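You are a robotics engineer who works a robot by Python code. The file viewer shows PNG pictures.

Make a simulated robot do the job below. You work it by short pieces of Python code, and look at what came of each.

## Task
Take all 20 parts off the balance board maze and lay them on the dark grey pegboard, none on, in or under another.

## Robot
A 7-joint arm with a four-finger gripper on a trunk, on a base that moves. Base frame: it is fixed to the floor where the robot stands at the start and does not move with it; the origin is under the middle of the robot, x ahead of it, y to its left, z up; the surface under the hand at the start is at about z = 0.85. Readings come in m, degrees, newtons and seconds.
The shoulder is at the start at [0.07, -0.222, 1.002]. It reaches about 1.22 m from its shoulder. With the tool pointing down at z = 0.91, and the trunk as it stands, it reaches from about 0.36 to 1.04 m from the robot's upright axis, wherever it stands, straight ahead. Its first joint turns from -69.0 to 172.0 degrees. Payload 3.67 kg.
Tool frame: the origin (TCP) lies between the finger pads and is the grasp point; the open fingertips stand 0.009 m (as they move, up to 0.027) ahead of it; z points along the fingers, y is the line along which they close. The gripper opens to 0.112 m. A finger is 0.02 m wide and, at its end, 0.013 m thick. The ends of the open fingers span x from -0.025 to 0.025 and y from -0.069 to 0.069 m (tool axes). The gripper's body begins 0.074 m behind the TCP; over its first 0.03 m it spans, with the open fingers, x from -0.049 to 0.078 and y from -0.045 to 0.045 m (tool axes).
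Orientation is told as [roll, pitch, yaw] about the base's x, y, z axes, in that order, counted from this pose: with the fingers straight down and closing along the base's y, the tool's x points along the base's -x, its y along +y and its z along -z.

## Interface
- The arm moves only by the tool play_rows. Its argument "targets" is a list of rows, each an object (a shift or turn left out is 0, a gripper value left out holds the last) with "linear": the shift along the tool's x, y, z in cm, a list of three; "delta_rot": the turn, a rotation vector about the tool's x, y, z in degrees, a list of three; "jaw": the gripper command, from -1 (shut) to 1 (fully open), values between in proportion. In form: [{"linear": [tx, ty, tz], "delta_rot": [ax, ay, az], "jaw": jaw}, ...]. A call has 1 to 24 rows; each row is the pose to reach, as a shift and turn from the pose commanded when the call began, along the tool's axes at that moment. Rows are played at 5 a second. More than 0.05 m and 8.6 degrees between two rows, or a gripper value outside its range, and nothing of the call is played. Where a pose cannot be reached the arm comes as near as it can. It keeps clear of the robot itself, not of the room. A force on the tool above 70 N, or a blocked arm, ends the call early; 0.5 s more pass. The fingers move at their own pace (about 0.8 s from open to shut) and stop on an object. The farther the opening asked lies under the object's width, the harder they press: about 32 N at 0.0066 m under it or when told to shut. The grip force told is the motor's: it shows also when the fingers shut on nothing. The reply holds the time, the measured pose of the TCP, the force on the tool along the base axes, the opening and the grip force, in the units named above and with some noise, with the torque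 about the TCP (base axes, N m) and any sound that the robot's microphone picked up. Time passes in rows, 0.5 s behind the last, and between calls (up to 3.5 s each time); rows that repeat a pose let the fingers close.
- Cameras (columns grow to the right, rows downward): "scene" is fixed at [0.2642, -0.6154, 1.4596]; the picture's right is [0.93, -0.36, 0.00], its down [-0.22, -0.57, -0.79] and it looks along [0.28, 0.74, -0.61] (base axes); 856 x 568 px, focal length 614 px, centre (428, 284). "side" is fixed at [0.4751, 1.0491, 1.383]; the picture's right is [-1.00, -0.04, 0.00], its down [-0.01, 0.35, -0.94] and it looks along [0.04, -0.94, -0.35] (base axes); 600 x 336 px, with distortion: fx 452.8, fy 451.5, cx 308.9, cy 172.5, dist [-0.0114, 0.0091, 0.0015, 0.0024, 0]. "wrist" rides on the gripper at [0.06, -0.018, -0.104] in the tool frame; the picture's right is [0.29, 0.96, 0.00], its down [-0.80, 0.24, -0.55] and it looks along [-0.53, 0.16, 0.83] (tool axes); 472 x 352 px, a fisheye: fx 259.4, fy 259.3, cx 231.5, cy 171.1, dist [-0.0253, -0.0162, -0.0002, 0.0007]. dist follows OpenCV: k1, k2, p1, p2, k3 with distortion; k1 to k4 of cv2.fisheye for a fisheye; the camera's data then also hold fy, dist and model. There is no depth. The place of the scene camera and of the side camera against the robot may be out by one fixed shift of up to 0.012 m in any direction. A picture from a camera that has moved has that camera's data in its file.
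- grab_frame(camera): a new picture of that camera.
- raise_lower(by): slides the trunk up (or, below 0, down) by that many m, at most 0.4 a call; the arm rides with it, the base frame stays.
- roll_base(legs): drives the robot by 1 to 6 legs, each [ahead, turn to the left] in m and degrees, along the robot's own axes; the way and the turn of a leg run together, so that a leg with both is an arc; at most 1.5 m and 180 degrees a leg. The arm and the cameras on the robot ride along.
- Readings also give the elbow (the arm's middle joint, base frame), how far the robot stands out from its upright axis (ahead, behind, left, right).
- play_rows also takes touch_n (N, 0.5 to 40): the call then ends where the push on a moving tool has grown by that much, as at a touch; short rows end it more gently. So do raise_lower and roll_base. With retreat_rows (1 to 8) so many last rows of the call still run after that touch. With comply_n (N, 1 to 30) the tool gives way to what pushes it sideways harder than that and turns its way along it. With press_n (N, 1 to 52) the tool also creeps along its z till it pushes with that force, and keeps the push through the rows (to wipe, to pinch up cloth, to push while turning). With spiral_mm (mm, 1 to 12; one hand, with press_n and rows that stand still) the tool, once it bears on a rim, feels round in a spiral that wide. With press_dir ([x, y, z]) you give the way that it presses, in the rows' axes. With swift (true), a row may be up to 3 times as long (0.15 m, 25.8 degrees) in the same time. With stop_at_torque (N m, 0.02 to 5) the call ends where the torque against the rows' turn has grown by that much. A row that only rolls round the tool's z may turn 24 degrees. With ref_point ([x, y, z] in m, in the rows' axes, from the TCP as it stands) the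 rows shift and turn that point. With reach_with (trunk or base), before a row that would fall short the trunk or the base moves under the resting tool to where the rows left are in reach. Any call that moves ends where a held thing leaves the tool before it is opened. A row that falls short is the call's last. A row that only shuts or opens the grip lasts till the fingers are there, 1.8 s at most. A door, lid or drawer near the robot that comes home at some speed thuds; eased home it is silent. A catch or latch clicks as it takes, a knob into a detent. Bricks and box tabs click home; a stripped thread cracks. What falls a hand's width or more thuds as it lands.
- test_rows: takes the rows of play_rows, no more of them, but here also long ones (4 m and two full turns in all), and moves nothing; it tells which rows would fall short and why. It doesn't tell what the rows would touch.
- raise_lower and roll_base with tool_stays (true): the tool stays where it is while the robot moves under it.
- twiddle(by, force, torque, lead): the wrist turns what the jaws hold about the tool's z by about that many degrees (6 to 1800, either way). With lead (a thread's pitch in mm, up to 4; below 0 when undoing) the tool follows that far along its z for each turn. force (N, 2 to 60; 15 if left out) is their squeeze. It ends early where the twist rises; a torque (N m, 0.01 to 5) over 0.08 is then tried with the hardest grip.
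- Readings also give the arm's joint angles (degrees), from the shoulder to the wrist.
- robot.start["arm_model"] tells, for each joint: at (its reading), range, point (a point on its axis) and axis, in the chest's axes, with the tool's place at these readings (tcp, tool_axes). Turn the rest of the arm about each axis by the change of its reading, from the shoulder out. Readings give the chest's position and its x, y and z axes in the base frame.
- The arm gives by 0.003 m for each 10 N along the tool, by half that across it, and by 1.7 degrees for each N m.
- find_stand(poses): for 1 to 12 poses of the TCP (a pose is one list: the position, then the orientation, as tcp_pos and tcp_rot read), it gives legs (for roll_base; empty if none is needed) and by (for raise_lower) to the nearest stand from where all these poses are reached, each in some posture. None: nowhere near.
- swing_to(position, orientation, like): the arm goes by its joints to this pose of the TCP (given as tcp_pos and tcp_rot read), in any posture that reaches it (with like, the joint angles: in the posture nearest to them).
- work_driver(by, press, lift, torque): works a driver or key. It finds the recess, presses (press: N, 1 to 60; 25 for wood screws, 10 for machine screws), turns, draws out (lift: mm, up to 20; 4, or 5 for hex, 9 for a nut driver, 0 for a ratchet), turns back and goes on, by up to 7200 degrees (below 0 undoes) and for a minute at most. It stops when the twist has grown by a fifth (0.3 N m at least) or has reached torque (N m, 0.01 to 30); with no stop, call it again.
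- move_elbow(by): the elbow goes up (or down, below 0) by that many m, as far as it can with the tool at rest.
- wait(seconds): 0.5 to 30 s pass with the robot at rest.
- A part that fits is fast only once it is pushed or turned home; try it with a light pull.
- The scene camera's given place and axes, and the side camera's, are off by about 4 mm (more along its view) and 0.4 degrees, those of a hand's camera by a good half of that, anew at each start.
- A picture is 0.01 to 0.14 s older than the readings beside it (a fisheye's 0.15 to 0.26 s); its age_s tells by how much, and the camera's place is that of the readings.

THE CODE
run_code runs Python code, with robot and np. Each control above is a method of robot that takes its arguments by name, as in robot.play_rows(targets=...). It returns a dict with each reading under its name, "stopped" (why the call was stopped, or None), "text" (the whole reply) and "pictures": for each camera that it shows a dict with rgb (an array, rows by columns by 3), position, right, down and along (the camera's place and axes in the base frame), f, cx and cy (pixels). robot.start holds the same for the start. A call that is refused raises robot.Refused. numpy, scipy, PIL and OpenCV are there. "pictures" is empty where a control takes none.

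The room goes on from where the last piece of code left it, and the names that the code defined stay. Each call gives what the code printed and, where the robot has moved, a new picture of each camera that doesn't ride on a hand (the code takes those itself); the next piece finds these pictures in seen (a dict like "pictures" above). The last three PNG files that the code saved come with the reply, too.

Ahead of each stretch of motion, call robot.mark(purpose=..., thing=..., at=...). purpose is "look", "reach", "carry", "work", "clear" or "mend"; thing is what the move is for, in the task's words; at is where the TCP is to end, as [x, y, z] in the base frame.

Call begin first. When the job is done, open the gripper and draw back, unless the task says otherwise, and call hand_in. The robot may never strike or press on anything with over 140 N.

Request:
begin()

```text
The code runs in /workdir/runs/start0.
time_s: 0.0
tcp_pos: [0.6182, 0.1405, 1.2004]
tcp_rot: [0.0, 0.0, 0.0]
contact_force: [0.2, 0.5, -0.3]
moment: [0.0, 0.02, 0.02]
grip_width: 0.1121
grasp_force: 0.1
joint angles: [165.3, -7.3, 34.4, 86.4, -2.4, -77.4, 35.6]
elbow: [0.2311, -0.1343, 1.4892]
trunk travel left (down, up): [-0.45, 0.39]
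robot x, y, heading: [0.0012, -0.0007, -0.0]
stands out: [0.678, 0.28, 0.3, 0.3]
chest position: [0.0009, -0.0007, 1.0021]
chest axes: [[1.0, 0.0, -0.0001], [0.0, 1.0, 0.0001], [0.0001, -0.0001, 1.0]]
at 0 s; pictures: scene, side
```

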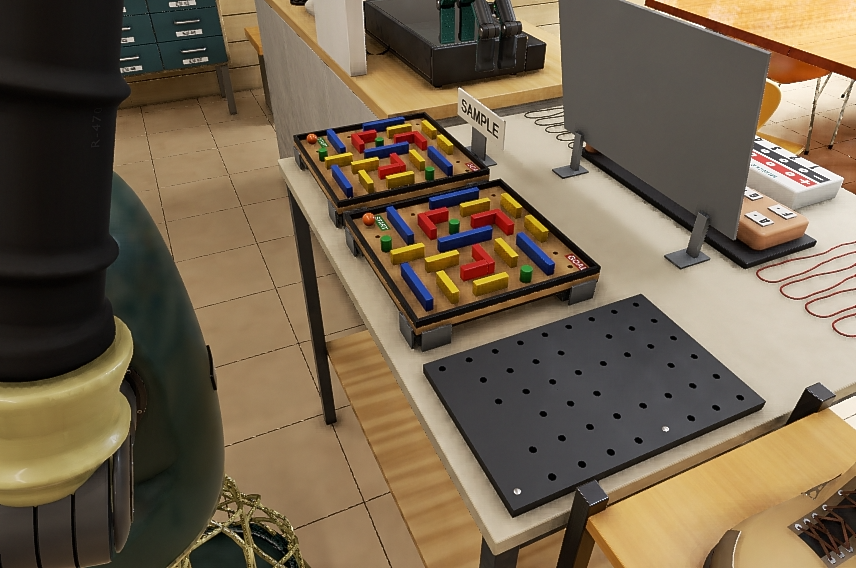

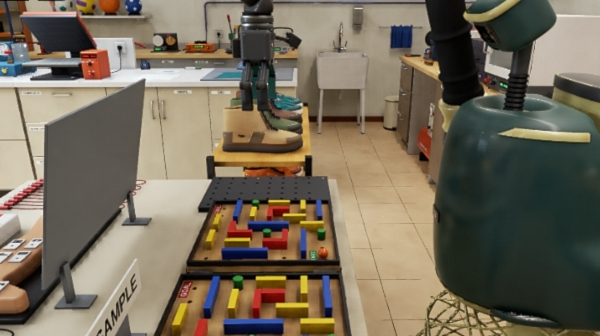

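```python
from PIL import Image
import cv2, json
print(robot.start.keys())
for k,v in robot.start.items():
    if k not in('pictures','text'): print(k,v)
for c,p in robot.start['pictures'].items(): print(c,{k:v for k,v in p.items() if k!='rgb'})
w=robot.grab_frame(camera='wrist')
print(w.keys()); print(w['text'])
p=w['pictures']['wrist']; print({k:v for k,v in p.items() if k!='rgb'})
Image.fromarray(p['rgb']).resize((1416,1056),Image.LANCZOS).save('w0.png')
s=robot.start['pictures']['scene']['rgb']
Image.fromarray(s[160:360,330:620]).resize((1450,1000),Image.LANCZOS).save('s0.png')
s=robot.start['pictures']['side']['rgb']
Image.fromarray(s[160:336,140:380]).resize((1440,1056),Image.LANCZOS).save('d0.png')
```

```text
dict_keys(['stopped', 'text', 'time_s', 'tcp_pos', 'tcp_rot', 'contact_force', 'moment', 'grip_width', 'grasp_force', 'joint angles', 'elbow', 'trunk travel left (down, up)', 'robot x, y, heading', 'stands out', 'chest position', 'chest axes', 'pictures', 'arm_model'])
stopped None
time_s 0.0
tcp_pos [0.6182, 0.1405, 1.2004]
tcp_rot [0.0, 0.0, 0.0]
contact_force [0.2, 0.5, -0.3]
moment [0.0, 0.02, 0.02]
grip_width 0.1121
grasp_force 0.1
joint angles [165.3, -7.3, 34.4, 86.4, -2.4, -77.4, 35.6]
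elbow [0.2311, -0.1343, 1.4892]
trunk travel left (down, up) [-0.45, 0.39]
robot x, y, heading [0.0012, -0.0007, -0.0]
stands out [0.678, 0.28, 0.3, 0.3]
chest position [0.0009, -0.0007, 1.0021]
chest axes [[1.0, 0.0, -0.0001], [0.0, 1.0, 0.0001], [0.0001, -0.0001, 1.0]]
arm_model {'at': [165.35, -7.32, 34.44, 86.43, -2.44, -77.4, 35.58], 'range': [[-66.0, 170.0], [-23.0, 147.0], [-147.0, 147.0], [2.0, 144.0], [-164.0, 164.0], [-115.0, 115.0], [-172.0, 172.0]], 'point': [[0.0699, -0.1361, 0.0001], [0.0699, -0.2214, 0.0001], [0.109, -0.2015, 0.1498], [0.2288, -0.1346, 0.4889], [0.3581, -0.044, 0.4911], [0.6172, 0.1413, 0.42], [0.6172, 0.1413, 0.365]], 'axis': [[0.0, -1.0, 0.0001], [0.9675, 0.0, -0.2528], [0.2508, 0.1274, 0.9596], [-0.5738, 0.818, 0.0413], [0.7938, 0.5678, -0.218], [0.5818, -0.8133, 0.0002], [0.0002, 0.0, -1.0]], 'slides': [False, False, False, False, False, False, False], 'tcp': [0.6172, 0.1413, 0.1985], 'tool_axes': [[-1.0, 0.0, -0.0002], [0.0, 1.0, 0.0], [0.0002, 0.0, -1.0]]}
scene {'position': array([ 0.2642, -0.6154,  1.4596]), 'right': array([ 0.934 , -0.3574,  0.    ]), 'down': array([-0.2194, -0.5734, -0.7894]), 'along': array([ 0.2821,  0.7372, -0.6139]), 'f': 613.8, 'cx': 428.0, 'cy': 284.0, 'age_s': 0.118}
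wrist {'position': array([0.557 , 0.1211, 1.3032]), 'right': array([-2.883e-01,  9.575e-01, -2.000e-04]), 'down': array([0.7962, 0.2398, 0.5553]), 'along': array([ 0.5318,  0.16  , -0.8316]), 'f': 259.4, 'cx': 231.5, 'cy': 171.1, 'fy': 259.3, 'dist': array([-0.0253, -0.0162, -0.0002,  0.0007]), 'model': 'fisheye', 'age_s': 0.209}
side {'position': array([0.4751, 1.0491, 1.383 ]), 'right': array([-0.9993, -0.0387,  0.    ]), 'down': array([-0.0134,  0.3459, -0.9382]), 'along': array([ 0.0363, -0.9375, -0.3461]), 'f': 452.8, 'cx': 308.9, 'cy': 172.5, 'fy': 451.5, 'dist': array([-0.0114,  0.0091,  0.0015,  0.0024,  0.    ]), 'model': 'radial', 'age_s': 0.106}
dict_keys(['stopped', 'text', 'taken', 'pictures'])
taken
{'position': array([0.557 , 0.1211, 1.3032]), 'right': array([-2.883e-01,  9.575e-01, -2.000e-04]), 'down': array([0.7962, 0.2398, 0.5553]), 'along': array([ 0.5318,  0.16  , -0.8316]), 'f': 259.4, 'cx': 231.5, 'cy': 171.1, 'fy': 259.3, 'dist': array([-0.0253, -0.0162, -0.0002,  0.0007]), 'model': 'fisheye', 'age_s': 0.209}
at 0 s; pictures: w0.png, s0.png, d0.png
```

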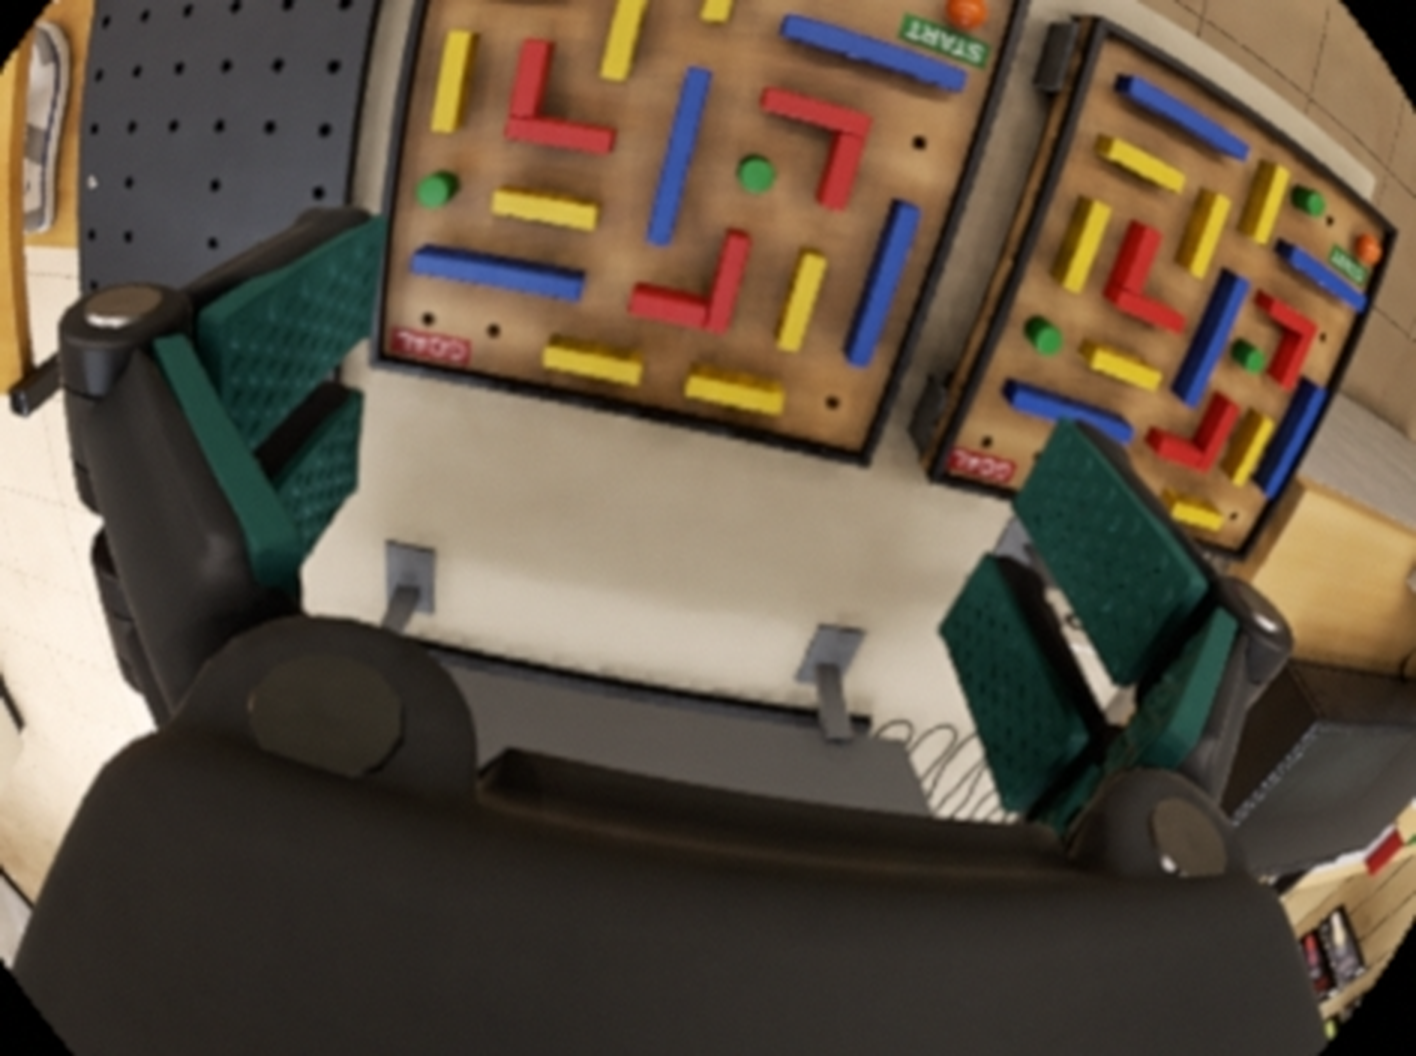

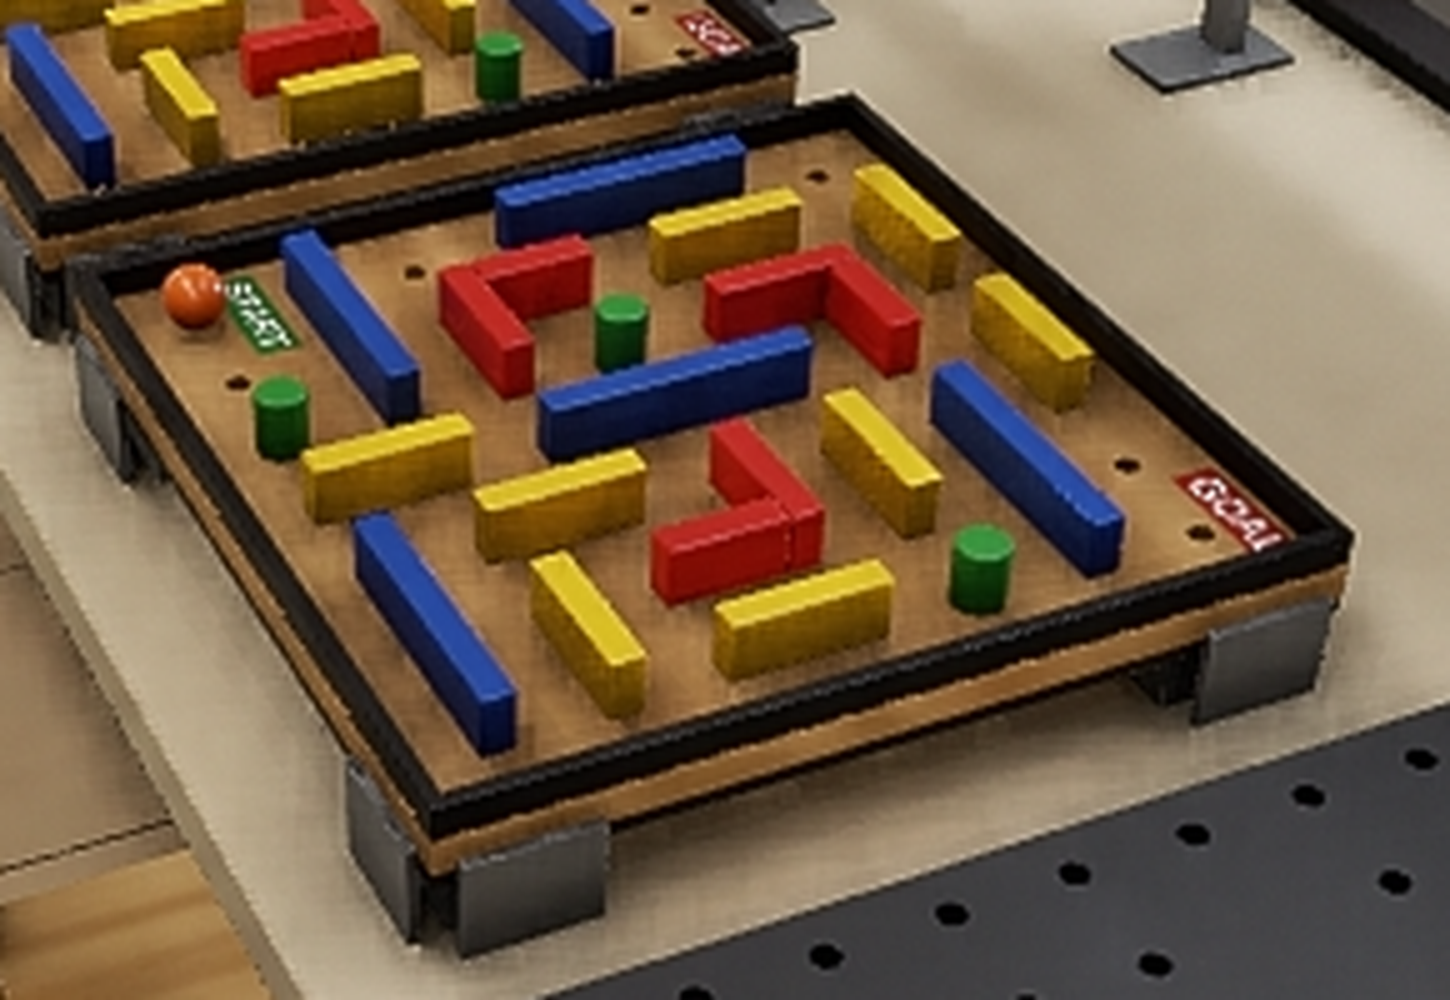

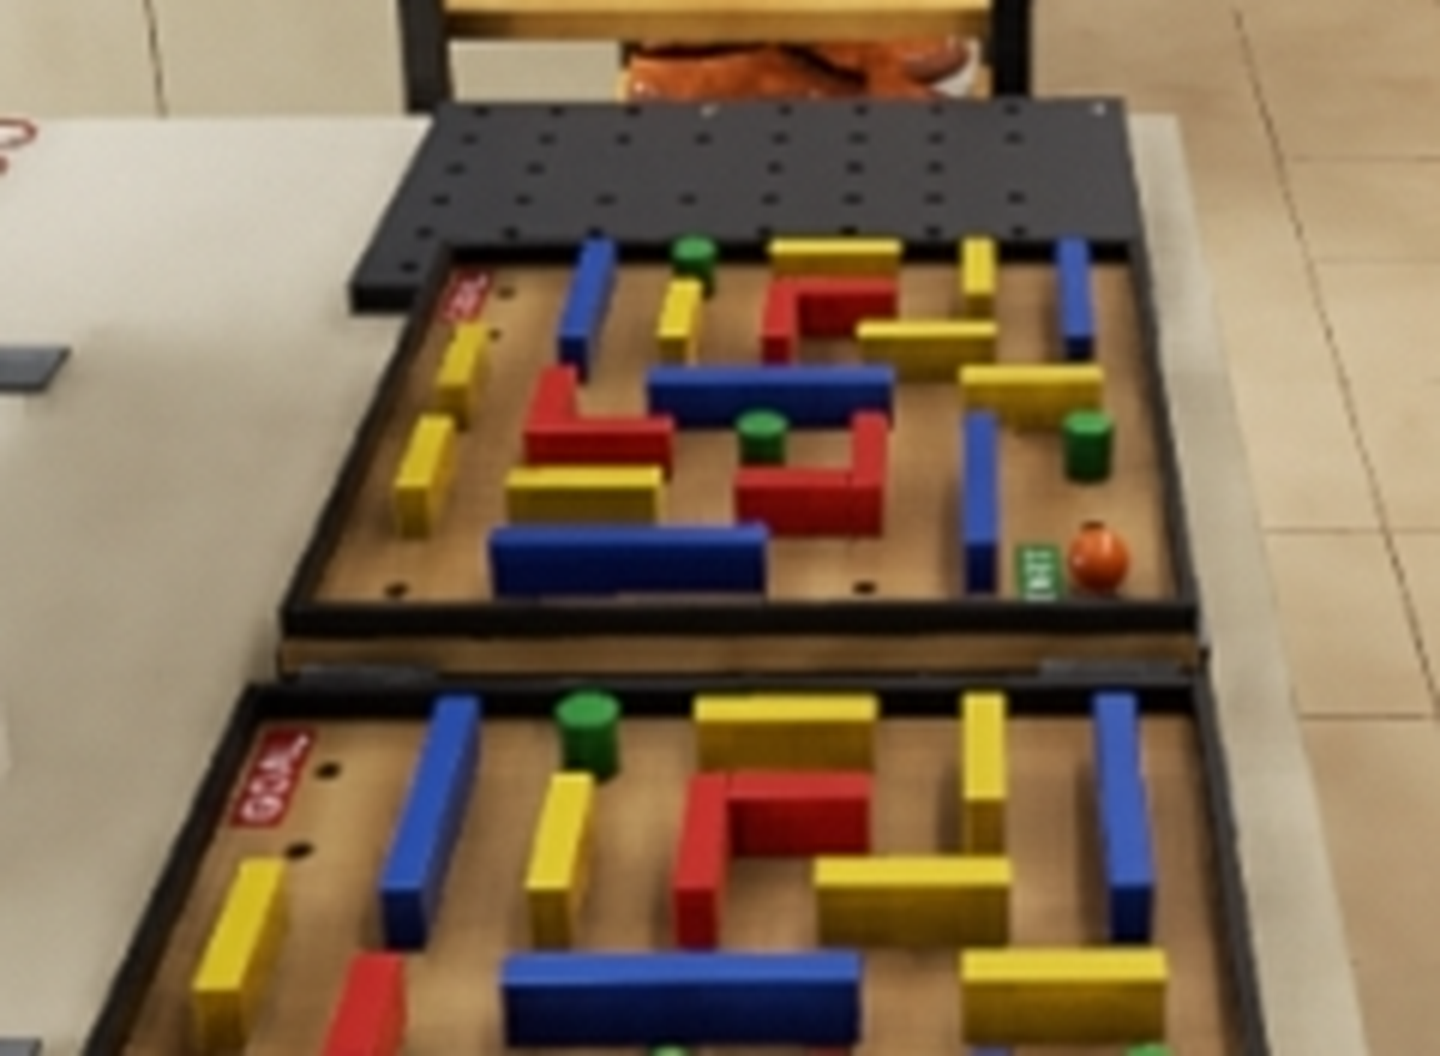

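```python
def avg(cam,n=8):
    ims=[];p=None
    for i in range(n):
        p=robot.grab_frame(camera=cam)['pictures'][cam]; ims.append(p['rgb'].astype(np.float32))
    q=dict(p); q['rgb']=np.mean(ims,0).clip(0,255).astype(np.uint8); return q
def proj(p,X):
    X=np.atleast_2d(np.array(X,float))-p['position']
    x=X@p['right'];y=X@p['down'];z=X@p['along']
    a=x/z;b=y/z
    m=p.get('model')
    fy=p.get('fy',p['f'])
    if m=='fisheye':
        r=np.hypot(x,y);th=np.arctan2(r,z);k=p['dist']
        td=th*(1+k[0]*th**2+k[1]*th**4+k[2]*th**6+k[3]*th**8)
        a=x/np.maximum(r,1e-12)*td;b=y/np.maximum(r,1e-12)*td
    elif m=='radial':
        k1,k2,p1,p2,k3=p['dist'];r2=a*a+b*b;s=1+k1*r2+k2*r2**2+k3*r2**3
        a,b=a*s+2*p1*a*b+p2*(r2+2*a*a),b*s+p1*(r2+2*b*b)+2*p2*a*b
    return np.stack([p['cx']+p['f']*a,p['cy']+fy*b],1)
def ray(p,uv):
    uv=np.atleast_2d(np.array(uv,float));fy=p.get('fy',p['f'])
    a=(uv[:,0]-p['cx'])/p['f'];b=(uv[:,1]-p['cy'])/fy
    m=p.get('model')
    if m=='fisheye':
        td=np.hypot(a,b);th=td.copy();k=p['dist']
        for i in range(20): th=td/(1+k[0]*th**2+k[1]*th**4+k[2]*th**6+k[3]*th**8)
        s=np.sin(th)/np.maximum(td,1e-12);d=np.stack([a*s,b*s,np.cos(th)],1)
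    else:
        if m=='radial':
            k1,k2,p1,p2,k3=p['dist'];a0,b0=a.copy(),b.copy()
            for i in range(20):
                r2=a*a+b*b;s=1+k1*r2+k2*r2**2+k3*r2**3
                a,b=(a0-(2*p1*a*b+p2*(r2+2*a*a)))/s,(b0-(p1*(r2+2*b*b)+2*p2*a*b))/s
        d=np.stack([a,b,np.ones_like(a)],1)
    D=d@np.array([p['right'],p['down'],p['along']]);return D/np.linalg.norm(D,axis=1,keepdims=True)
def onz(p,uv,z):
    D=ray(p,uv);t=(z-p['position'][2])/D[:,2];return p['position']+D*t[:,None]
def tri(obs):
    A=np.zeros((3,3));b=np.zeros(3)
    for p,uv in obs:
        d=ray(p,uv)[0];M=np.eye(3)-np.outer(d,d);A+=M;b+=M@p['position']
    X=np.linalg.solve(A,b);return X,[np.round(proj(p,X)[0]-uv,1) for p,uv in obs]
def crop(p,x0,y0,x1,y1,s,name,pts=None,gamma=1.0):
    im=p['rgb'][y0:y1,x0:x1]
    im=(255*(im/255.)**gamma).astype(np.uint8)
    im=cv2.resize(im,None,fx=s,fy=s,interpolation=cv2.INTER_CUBIC)
    if pts is not None:
        for u,v in pts: cv2.circle(im,(int((u-x0+.5)*s),int((v-y0+.5)*s)),2,(0,255,255),-1)
    Image.fromarray(im).save(name)
def topview(p,z,x0,x1,y0,y1,res=0.0004,gamma=1.0):
    # picture up = +x, picture left = +y
    xs=np.arange(x1,x0,-res);ys=np.arange(y1,y0,-res)
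    XX,YY=np.meshgrid(xs,ys,indexing='ij')
    uv=proj(p,np.stack([XX.ravel(),YY.ravel(),np.full(XX.size,z)],1)).astype(np.float32)
    im=cv2.remap(p['rgb'],uv[:,0].reshape(XX.shape),uv[:,1].reshape(XX.shape),cv2.INTER_CUBIC)
    return (255*(im/255.)**gamma).astype(np.uint8)
S0=avg('scene');D0=avg('side');W0=avg('wrist')
crop(S0,410,280,780,530,4,'a.png',gamma=0.7)
crop(S0,330,160,620,360,5,'b.png')
crop(W0,0,0,360,180,4,'c.png',gamma=0.8)
np.set_printoptions(precision=4,suppress=True,linewidth=160)
```

```text
at 0 s; pictures: a.png, b.png, c.png
```

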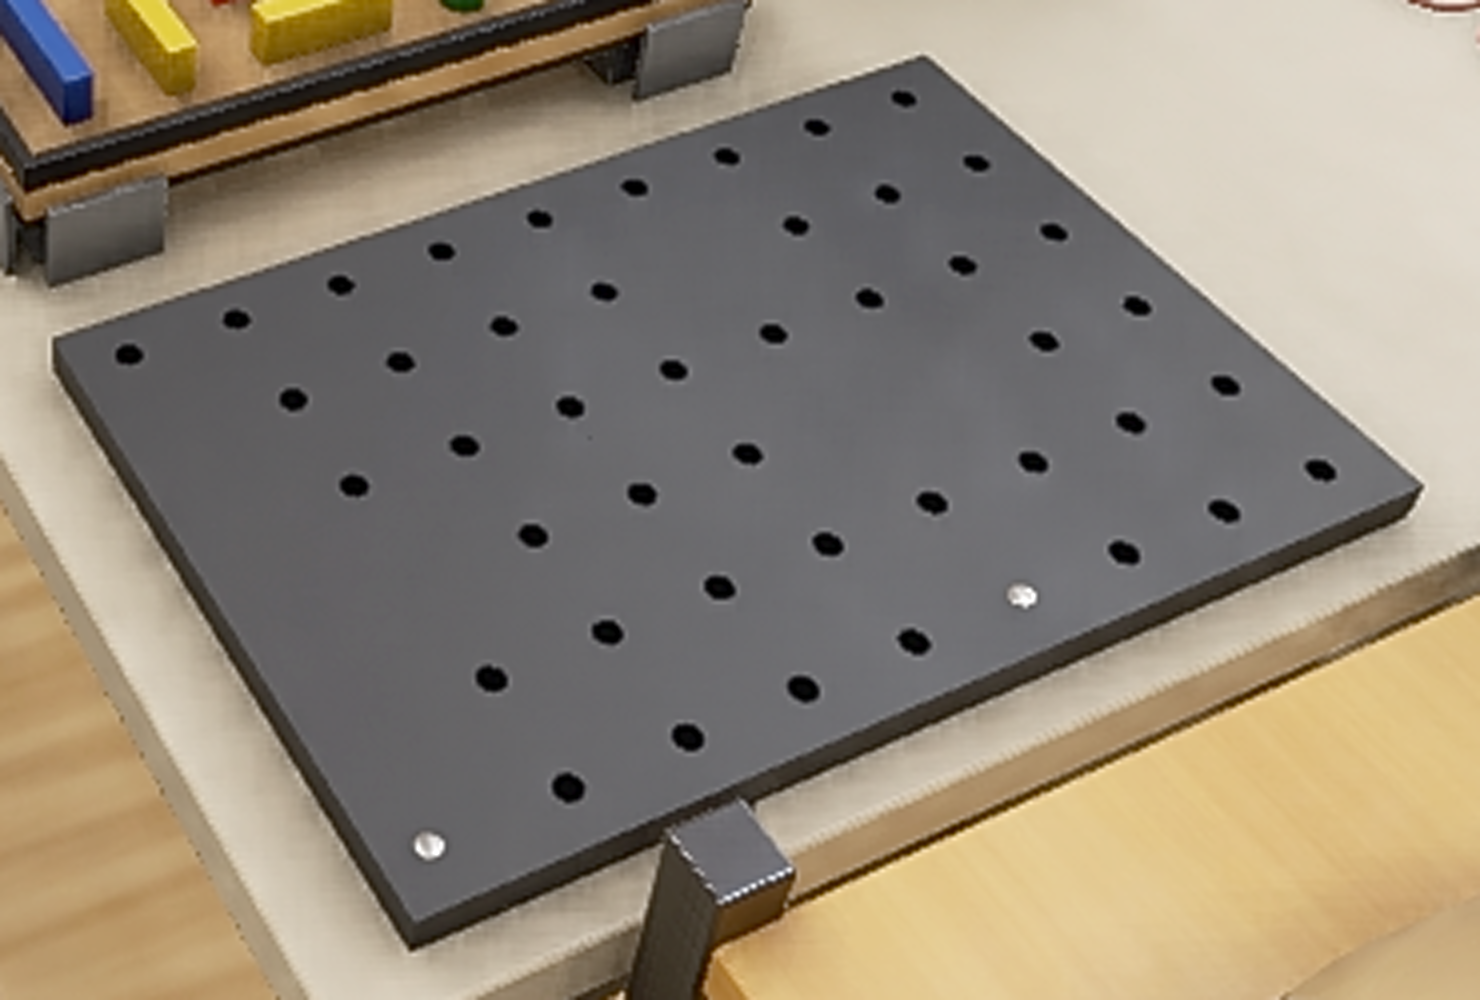

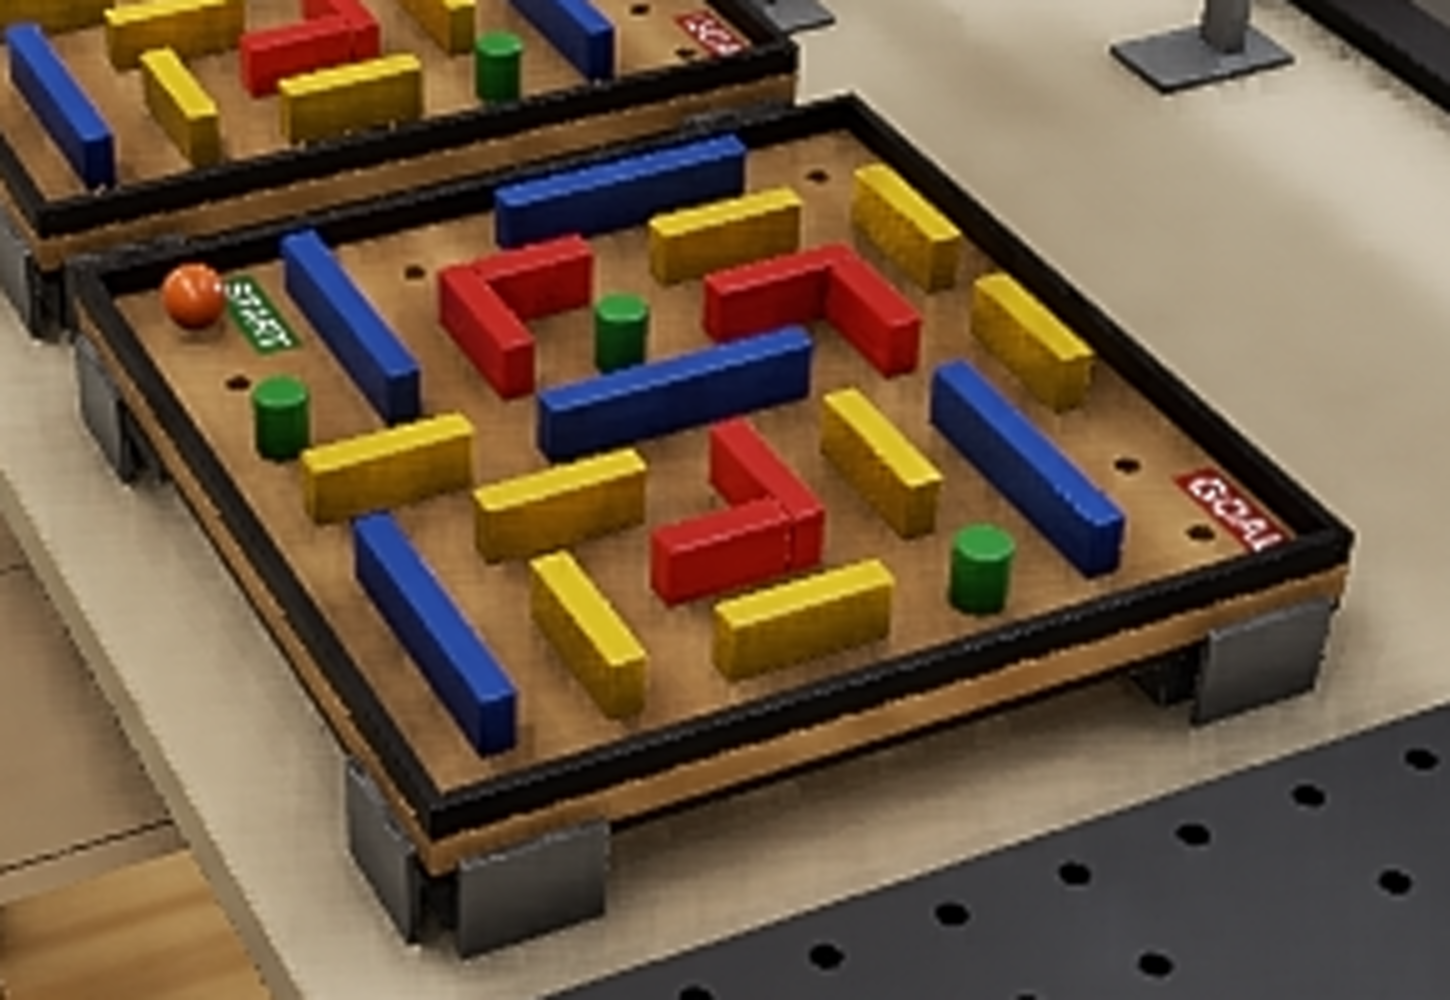

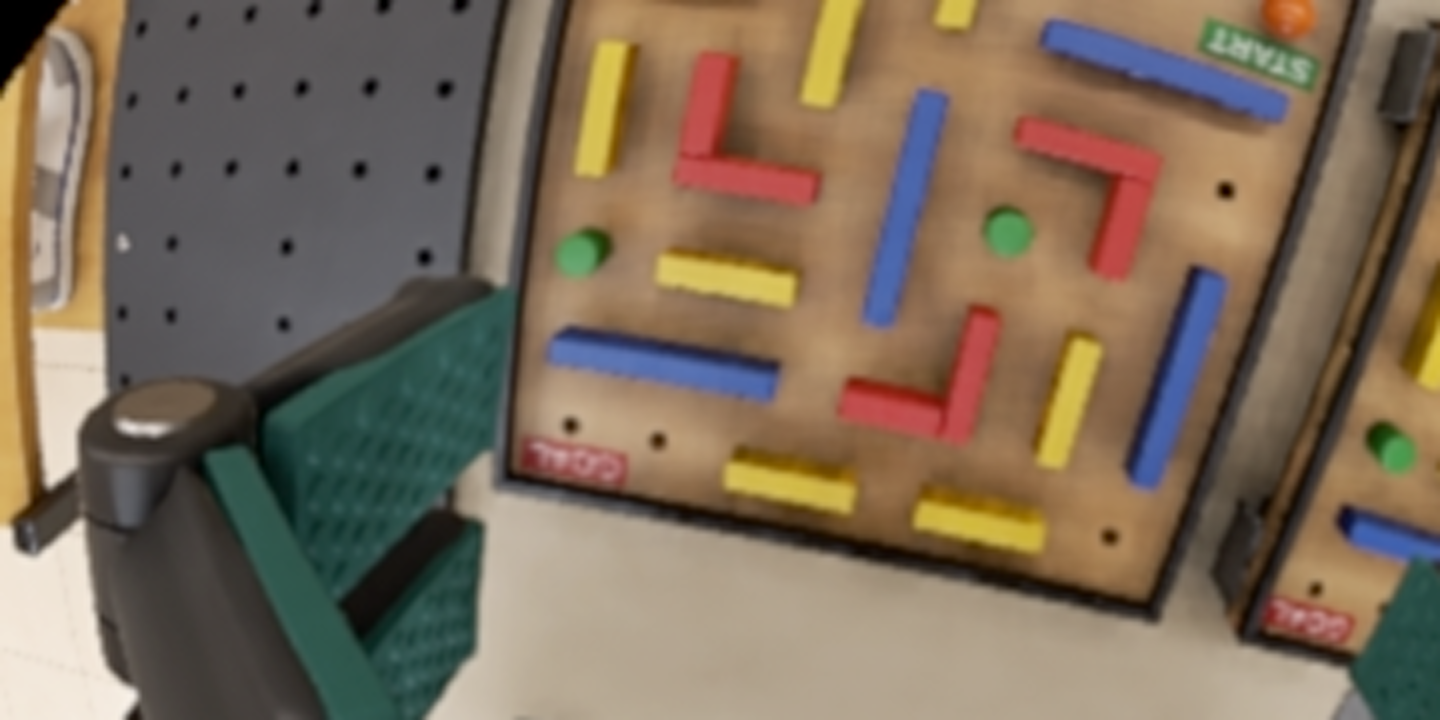

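```python
def refine(p,uv,r=4):
    g=p['rgb'].astype(float).mean(2);u,v=uv
    for i in range(3):
        x0,y0=int(round(u))-r,int(round(v))-r
        x0=max(x0,0);y0=max(y0,0)
        P=g[y0:y0+2*r+1,x0:x0+2*r+1]
        bg=np.median(np.r_[P[0],P[-1],P[:,0],P[:,-1]])
        w=np.clip(bg-P-0.25*(bg-P.min()),0,None)
        yy,xx=np.mgrid[:P.shape[0],:P.shape[1]]
        u=x0+(w*xx).sum()/w.sum();v=y0+(w*yy).sum()/w.sum()
    return np.array([u,v])
cs=lambda x,y:(330+x/5-.5,160+y/5-.5)
cw=lambda x,y:(x/4-.5,y/4-.5)
cd=lambda x,y:(140+x/6-.5,160+y/6-.5)
ca=lambda x,y:(410+x/4-.5,280+y/4-.5)
mh=[((414,272),(1225,190),(864,587)),((817,176),(1110,537),(396,590)),((1127,465),(658,440),None),((1200,532),(571,425),(505,291))]
for s,w,d in mh:
    o=[(S0,refine(S0,cs(*s),3)),(W0,refine(W0,cw(*w),3))]
    print('SW',*tri(o))
    if d:
        o2=o+[(D0,refine(D0,cd(*d),2))]
        print('SWD',*tri(o2)); print('SD',*tri([o2[0],o2[2]]))
ph={}
rows=[[(129,354),(236,319),(341,285),(441,251),(539,218),(634,187),(726,156),(817,127),(903,98)],
[None,(293,399),(400,361),(503,326),(604,291),None,(796,225),(887,193),(976,162)],
[None,(354,485),(464,445),(570,406),(674,369),(773,333),(869,298),(962,264),(1053,232)],
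[None,None,(533,535),(642,493),(747,453),None,None,(1044,341),(1137,305)],
[None,(492,678),(607,632),(719,587),(828,544),(932,502),(1033,461),(1130,422),(1225,385)],
[None,(568,787),(688,737),(803,688),(914,641),None,(1124,552),(1224,511),(1320,470)]]
for j,r in enumerate(rows):
    for i,q in enumerate(r):
        if q: ph[i,j]=refine(S0,ca(*q),6)
for (i,j),w in {(3,0):(445,89),(4,0):(433,173),(5,0):(424,257),(4,1):(360,170),(4,2):(293,168),(4,3):(232,168),(4,4):(176,169),(5,2):(286,246),(6,2):(283,323),(6,4):(170,315)}.items():
    print(i,j,*tri([(S0,ph[i,j]),(W0,refine(W0,cw(*w),3))]))
```

```text
SW [0.561  0.2396 0.9082] [array([-0.9, -0.1]), array([-0.7,  0.7])]
SWD [0.5607 0.2466 0.8979] [array([-2.3,  3. ]), array([1.6, 1.4]), array([-1.8, -2. ])]
SD [0.5616 0.2515 0.8985] [array([-2.8,  1.3]), array([-2.4, -1. ])]
SW [0.717  0.2484 0.9085] [array([-1.5,  0.4]), array([-1. ,  1.4])]
SWD [0.7196 0.2557 0.8975] [array([-2.3,  3.5]), array([1.4, 1.1]), array([-2. , -2.4])]
SD [0.7202 0.2595 0.8983] [array([-2.9,  2.1]), array([-2.7, -1.8])]
SW [0.7307 0.0541 0.9044] [array([-2.1,  0.8]), array([-1. ,  1.8])]
SW [0.7335 0.0149 0.9042] [array([-2.4,  1. ]), array([-1.1,  2.1])]
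SWD [0.7334 0.0138 0.9085] [array([-1.7, -0.8]), array([-2.5,  2.7]), array([1.1, 1.4])]
SD [0.7356 0.0103 0.9098] [array([ 0.9, -0.6]), array([0.5, 0.3])]
3 0 [ 0.6011 -0.0815  0.8752] [array([-2.2,  0.4]), array([-1. ,  1.5])]
4 0 [ 0.6405 -0.0795  0.8752] [array([-2.3,  0.6]), array([-1. ,  1.6])]
5 0 [ 0.68   -0.0772  0.8751] [array([-2.4,  0.8]), array([-1. ,  1.8])]
4 1 [ 0.643  -0.1189  0.8748] [array([-2.5,  0.7]), array([-1. ,  1.7])]
4 2 [ 0.6456 -0.1584  0.8742] [array([-2.6,  0.8]), array([-1. ,  1.7])]
4 3 [ 0.6479 -0.1982  0.874 ] [array([-2.8,  0.9]), array([-1. ,  1.7])]
4 4 [ 0.6504 -0.2379  0.8736] [array([-3.,  1.]), array([-1. ,  1.7])]
5 2 [ 0.685  -0.1564  0.8745] [array([-2.7,  1. ]), array([-1. ,  1.7])]
6 2 [ 0.7244 -0.1542  0.8746] [array([-2.7,  1.1]), array([-0.9,  1.8])]
6 4 [ 0.7293 -0.2337  0.874 ] [array([-2.9,  1.3]), array([-0.9,  1.7])]
at 0 s; pictures: none, as the robot has not moved
```

```python
from scipy.optimize import least_squares
from scipy.spatial.transform import Rotation as Rot
R0=np.array([[-1,0,0],[0,1,0],[0,0,-1.]])  # columns = tool axes in base
def Rtool(rpy): return Rot.from_euler('xyz',rpy,degrees=True).as_matrix()@R0
def gridpt(b,i,j,h=0,pitch=0.04,sg=1):
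    c,s=np.cos(b[3]),np.sin(b[3]);u=i*pitch;v=sg*j*pitch
    return np.array([b[0]+c*u-s*v,b[1]+s*u+c*v,b[2]+h])
def camfix(p,d):
    # d: shift (3) and turn (3) in the camera's own axes
    A=np.array([p['right'],p['down'],p['along']]).T
    U,_,Vt=np.linalg.svd(A);A=U@Vt
    B=A@Rot.from_rotvec(d[3:6]).as_matrix()
    q=dict(p);q['position']=p['position']+A@d[:3];q['right'],q['down'],q['along']=B.T;return q
OBS=[] # (camname,pic,board,i,j,uv)
for (i,j),uv in ph.items(): OBS.append(('scene',S0,'P',i,j,uv))
for (i,j),w in {(3,0):(445,89),(4,0):(433,173),(5,0):(424,257),(4,1):(360,170),(4,2):(293,168),(4,3):(232,168),(4,4):(176,169),(4,5):(126,172),(5,2):(286,246),(6,2):(283,323),(6,4):(170,315),(5,4):(172,243),(3,1):(370,87),(3,2):(301,88),(3,3):(238,91),(3,4):(183,95),(3,5):(131,100),(6,5):(122,313),(2,4):(193,21),(2,5):(141,27)}.items():
    OBS.append(('wrist',W0,'P',i,j,refine(W0,cw(*w),3)))
for (i,j),(s,w,d) in zip([(2,6),(6,6),(6,1),(6,0)],mh):
    OBS.append(('scene',S0,'M',i,j,refine(S0,cs(*s),3)));OBS.append(('wrist',W0,'M',i,j,refine(W0,cw(*w),3)))
    if d: OBS.append(('side',D0,'M',i,j,refine(D0,cd(*d),2)))
OBS.append(('scene',S0,'M',0,5,refine(S0,cs(237,383),3)))
for (i,j),d in {(1,4):(1014,137),(2,4):(936,137),(3,4):(856,137),(4,4):(781,138),(5,4):(703,138),(6,4):(623,138),(7,4):(547,138),(8,4):(470,138),(1,2):(1016,198),(2,2):(934,198),(3,2):(852,198),(4,2):(770,199),(5,2):(687,199),(6,2):(605,199),(7,2):(523,199),(8,2):(441,200),(8,0):(408,266),(8,1):(424,233)}.items():
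    OBS.append(('side',D0,'P',i,j,refine(D0,cd(*d),2)))
def unpack(x): return dict(P=x[0:4],M=x[4:8],pitch=x[8],scene=x[9:15],side=x[15:21],wrist=x[21:27])
def res(x,fixp):
    u=unpack(x);r=[];cache={}
    for c,p,b,i,j,uv in OBS:
        if id(p) not in cache: cache[id(p)]=camfix(p,u[c])
        X=gridpt(u[b],i,j,0,u['pitch'],-1 if b=='P' else 1)
        r+=list((proj(cache[id(p)],X)[0]-uv)/0.2)
    for c,st,sr in(('scene',.009,.007),('side',.009,.007),('wrist',.002,.004)):
        r+=list(u[c][:3]/st)+list(u[c][3:]/sr)
    if fixp: r.append((u['pitch']-.04)/1e-5)
    return np.array(r)
x0=np.r_[0.48,-0.088,0.875,0.06,0.494,0.0,0.905,0.06,0.04,np.zeros(18)]
for fixp in(False,True):
    sol=least_squares(res,x0,args=(fixp,),x_scale=0.01);U=unpack(sol.x);print(U,np.sqrt(np.mean(sol.fun**2)))
    print(np.sqrt(np.diag(np.linalg.inv(sol.jac.T@sol.jac)))[:9])
Sc=camfix(S0,U['scene']);Wc=camfix(W0,U['wrist']);Dc=camfix(D0,U['side'])
Image.fromarray(topview(Sc,U['M'][2]+0.024,0.44,0.78,-0.05,0.30,0.00035)).save('a.png')
Image.fromarray(topview(Wc,U['M'][2]+0.024,0.44,0.78,-0.05,0.30,0.00035)).save('b.png')
Image.fromarray(topview(Sc,U['P'][2],0.44,0.88,-0.36,-0.02,0.0004,0.7)).save('c.png')
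```

```text
{'P': array([ 0.4801, -0.0898,  0.8638,  0.0589]), 'M': array([0.4948, 0.0001, 0.8939, 0.0622]), 'pitch': np.float64(0.04019917781294086), 'scene': array([-0.005 ,  0.0084, -0.0016, -0.0011,  0.0008,  0.0012]), 'side': array([-0.0058, -0.0168,  0.0003, -0.0171,  0.0011, -0.0113]), 'wrist': array([ 0.0005, -0.0001,  0.0005, -0.0031,  0.0026,  0.0002])} 2.0665365748963875
[0.0023 0.0026 0.0038 0.0029 0.0022 0.0022 0.0037 0.003  0.0003]
{'P': array([ 0.4803, -0.0888,  0.8661,  0.0589]), 'M': array([0.495 , 0.0008, 0.896 , 0.0622]), 'pitch': np.float64(0.04000022730692702), 'scene': array([-0.005 ,  0.0066,  0.0019, -0.0011,  0.0008,  0.0012]), 'side': array([-0.0059, -0.018 ,  0.0046, -0.0171,  0.0011, -0.0113]), 'wrist': array([ 0.0005, -0.0001,  0.0004, -0.003 ,  0.0026,  0.0002])} 2.0620692599643924
[0.0022 0.0021 0.002  0.0029 0.0022 0.002  0.002  0.003  0.    ]
at 0 s; pictures: a.png, b.png, c.png
```

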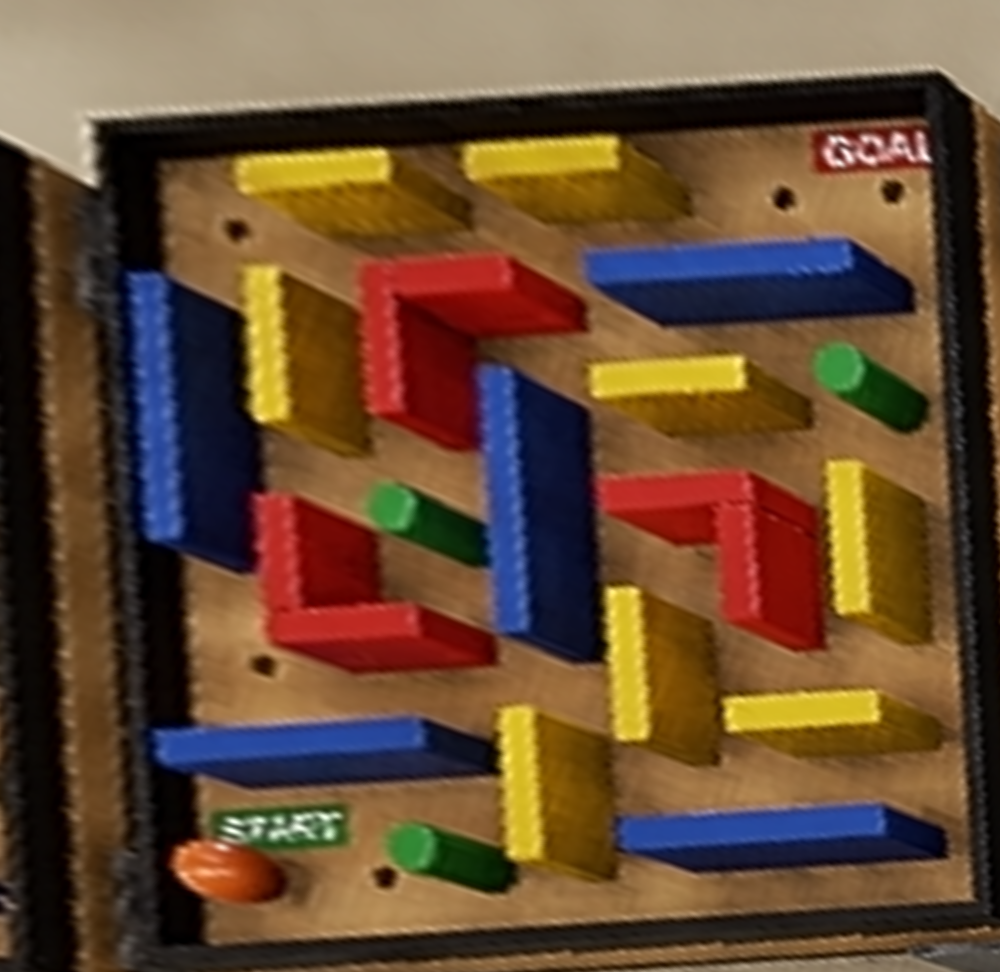

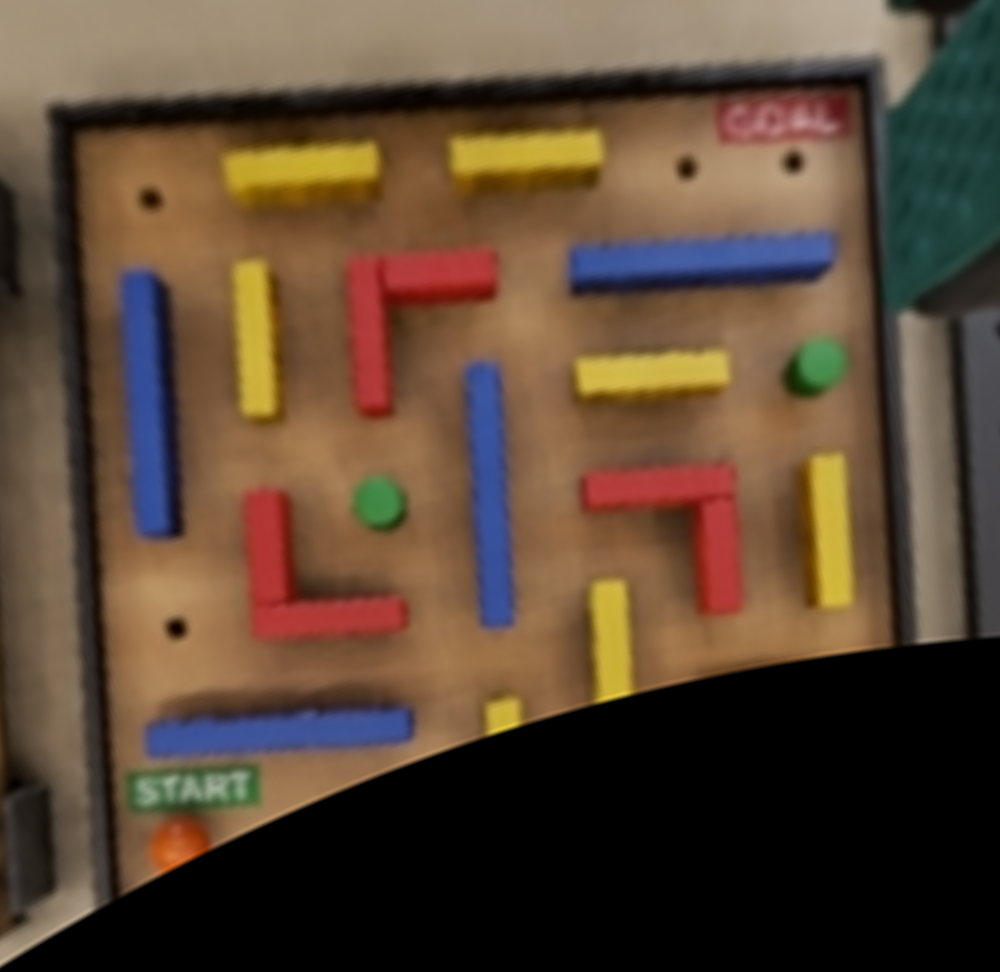

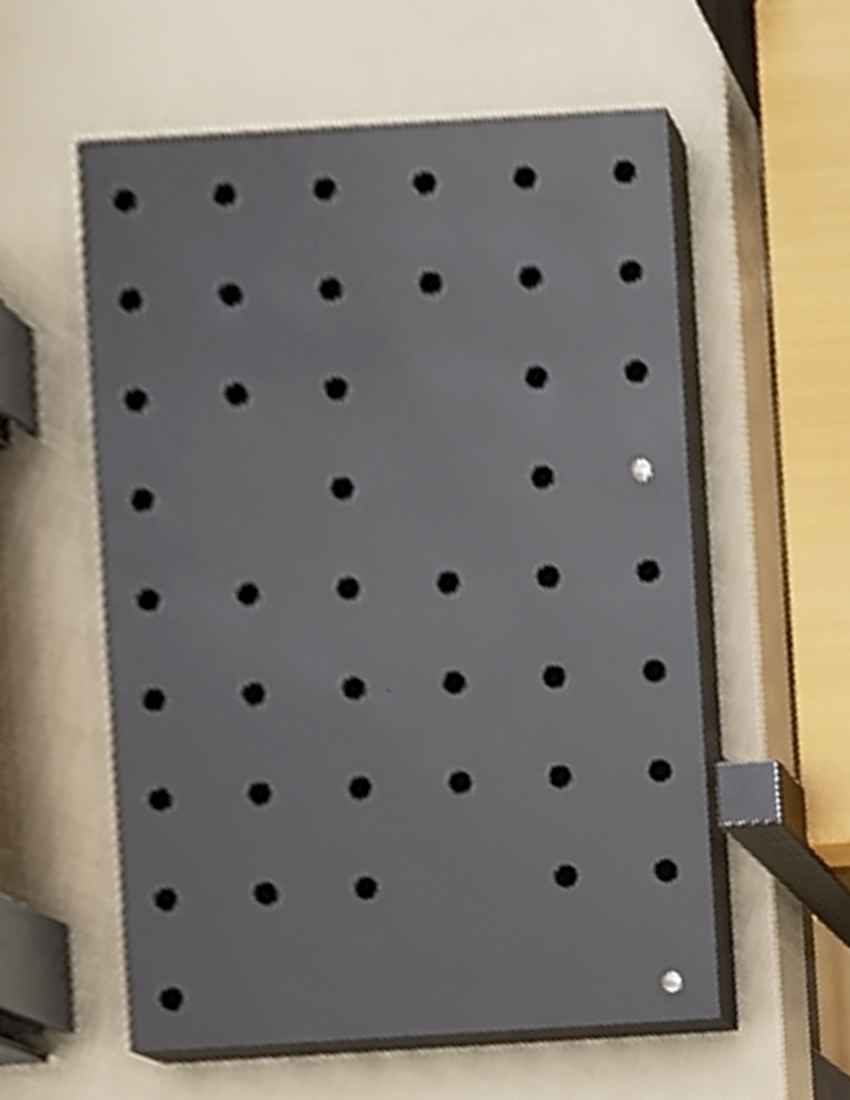

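```python
r=sol.fun[:2*len(OBS)].reshape(-1,2)*0.2
for o,e in zip(OBS,r):
    if np.abs(e).max()>0.4: print(o[0],o[2:5],e)
PARTS={ 'B1':[(0,0),(0,1),(0,2)],'B2':[(5,0),(5,1),(5,2)],'B3':[(2,3),(3,3),(4,3)],'B4':[(3,6),(4,6),(5,6)],'B5':[(1,4),(1,5),(1,6)],
'Y1':[(1,0),(1,1)],'Y2':[(2,0),(3,0)],'Y3':[(4,1),(4,2)],'Y4':[(1,2),(2,2)],'Y5':[(0,3),(1,3)],'Y6':[(6,2),(6,3)],'Y7':[(6,4),(6,5)],'Y8':[(4,5),(5,5)],
'R1':[(2,1),(3,1),(3,2)],'R2':[(5,3),(5,4),(4,4)],'R3':[(2,4),(2,5),(3,5)],'G1':[(4,0)],'G2':[(3,4)],'G3':[(0,4)]}
def boxes(cells,t=0.012):
    out=[]
    for a,b in zip(cells[:-1],cells[1:]):
        lo=np.minimum(a,b)-t/2/.04;hi=np.maximum(a,b)+t/2/.04;out.append((lo,hi))
    return out
def draw(p,x0,y0,x1,y1,s,segs,name,gamma=1.0):
    im=p['rgb'][y0:y1,x0:x1];im=(255*(im/255.)**gamma).astype(np.uint8)
    im=cv2.resize(im,None,fx=s,fy=s,interpolation=cv2.INTER_CUBIC)
    for P in segs:
        P=np.array(P);Q=np.concatenate([np.linspace(a,b,6) for a,b in zip(P[:-1],P[1:])])
        uv=(proj(p,Q)-[x0,y0]+.5)*s-.5
        cv2.polylines(im,[(uv*16).astype(np.int32)],False,(0,255,255),1,cv2.LINE_AA,4)
    Image.fromarray(im).save(name)
def outline(cells,b,sg,h,t=0.012,rg=0.009):
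    segs=[]
    if len(cells)==1:
        c=gridpt(b,*cells[0],h,sg=sg);segs.append([c+rg*np.array([np.cos(a),np.sin(a),0]) for a in np.linspace(0,2*np.pi,17)])
    for lo,hi in boxes(cells,t):
        segs.append([gridpt(b,i,j,h,sg=sg) for i,j in[(lo[0],lo[1]),(hi[0],lo[1]),(hi[0],hi[1]),(lo[0],hi[1]),(lo[0],lo[1])]])
    return segs
segs=[]
for n,c in PARTS.items(): segs+=outline(c,U['M'],1,0.024)+outline(c,U['M'],1,0)
draw(Sc,330,160,620,360,5,segs,'a.png')
tp=np.array(robot.start['tcp_pos']);segs=[]
for sy in(-1,1):
    for xa,xb in((-.025,-.005),(.005,.025)):
        segs.append([tp+R0@np.array(q) for q in[(xa,sy*.056,.009),(xb,sy*.056,.009),(xb,sy*.069,.009),(xa,sy*.069,.009),(xa,sy*.056,.009)]])
draw(Wc,0,0,472,352,3,segs,'b.png',0.7)
crop(D0,200,0,320,130,8,'c.png',gamma=0.6)
```

```text
side ('M', 2, 6) [-0.0182 -0.5475]
side ('M', 6, 6) [-0.6894 -1.7332]
scene ('M', 6, 1) [ 0.3655 -0.4769]
side ('M', 6, 0) [1.9169 4.737 ]
side ('P', 5, 4) [-0.1697 -0.4052]
side ('P', 6, 4) [ 0.0979 -0.5245]
side ('P', 7, 4) [-0.2681 -0.547 ]
side ('P', 8, 4) [-0.3791 -0.6049]
at 0 s; pictures: a.png, b.png, c.png
```

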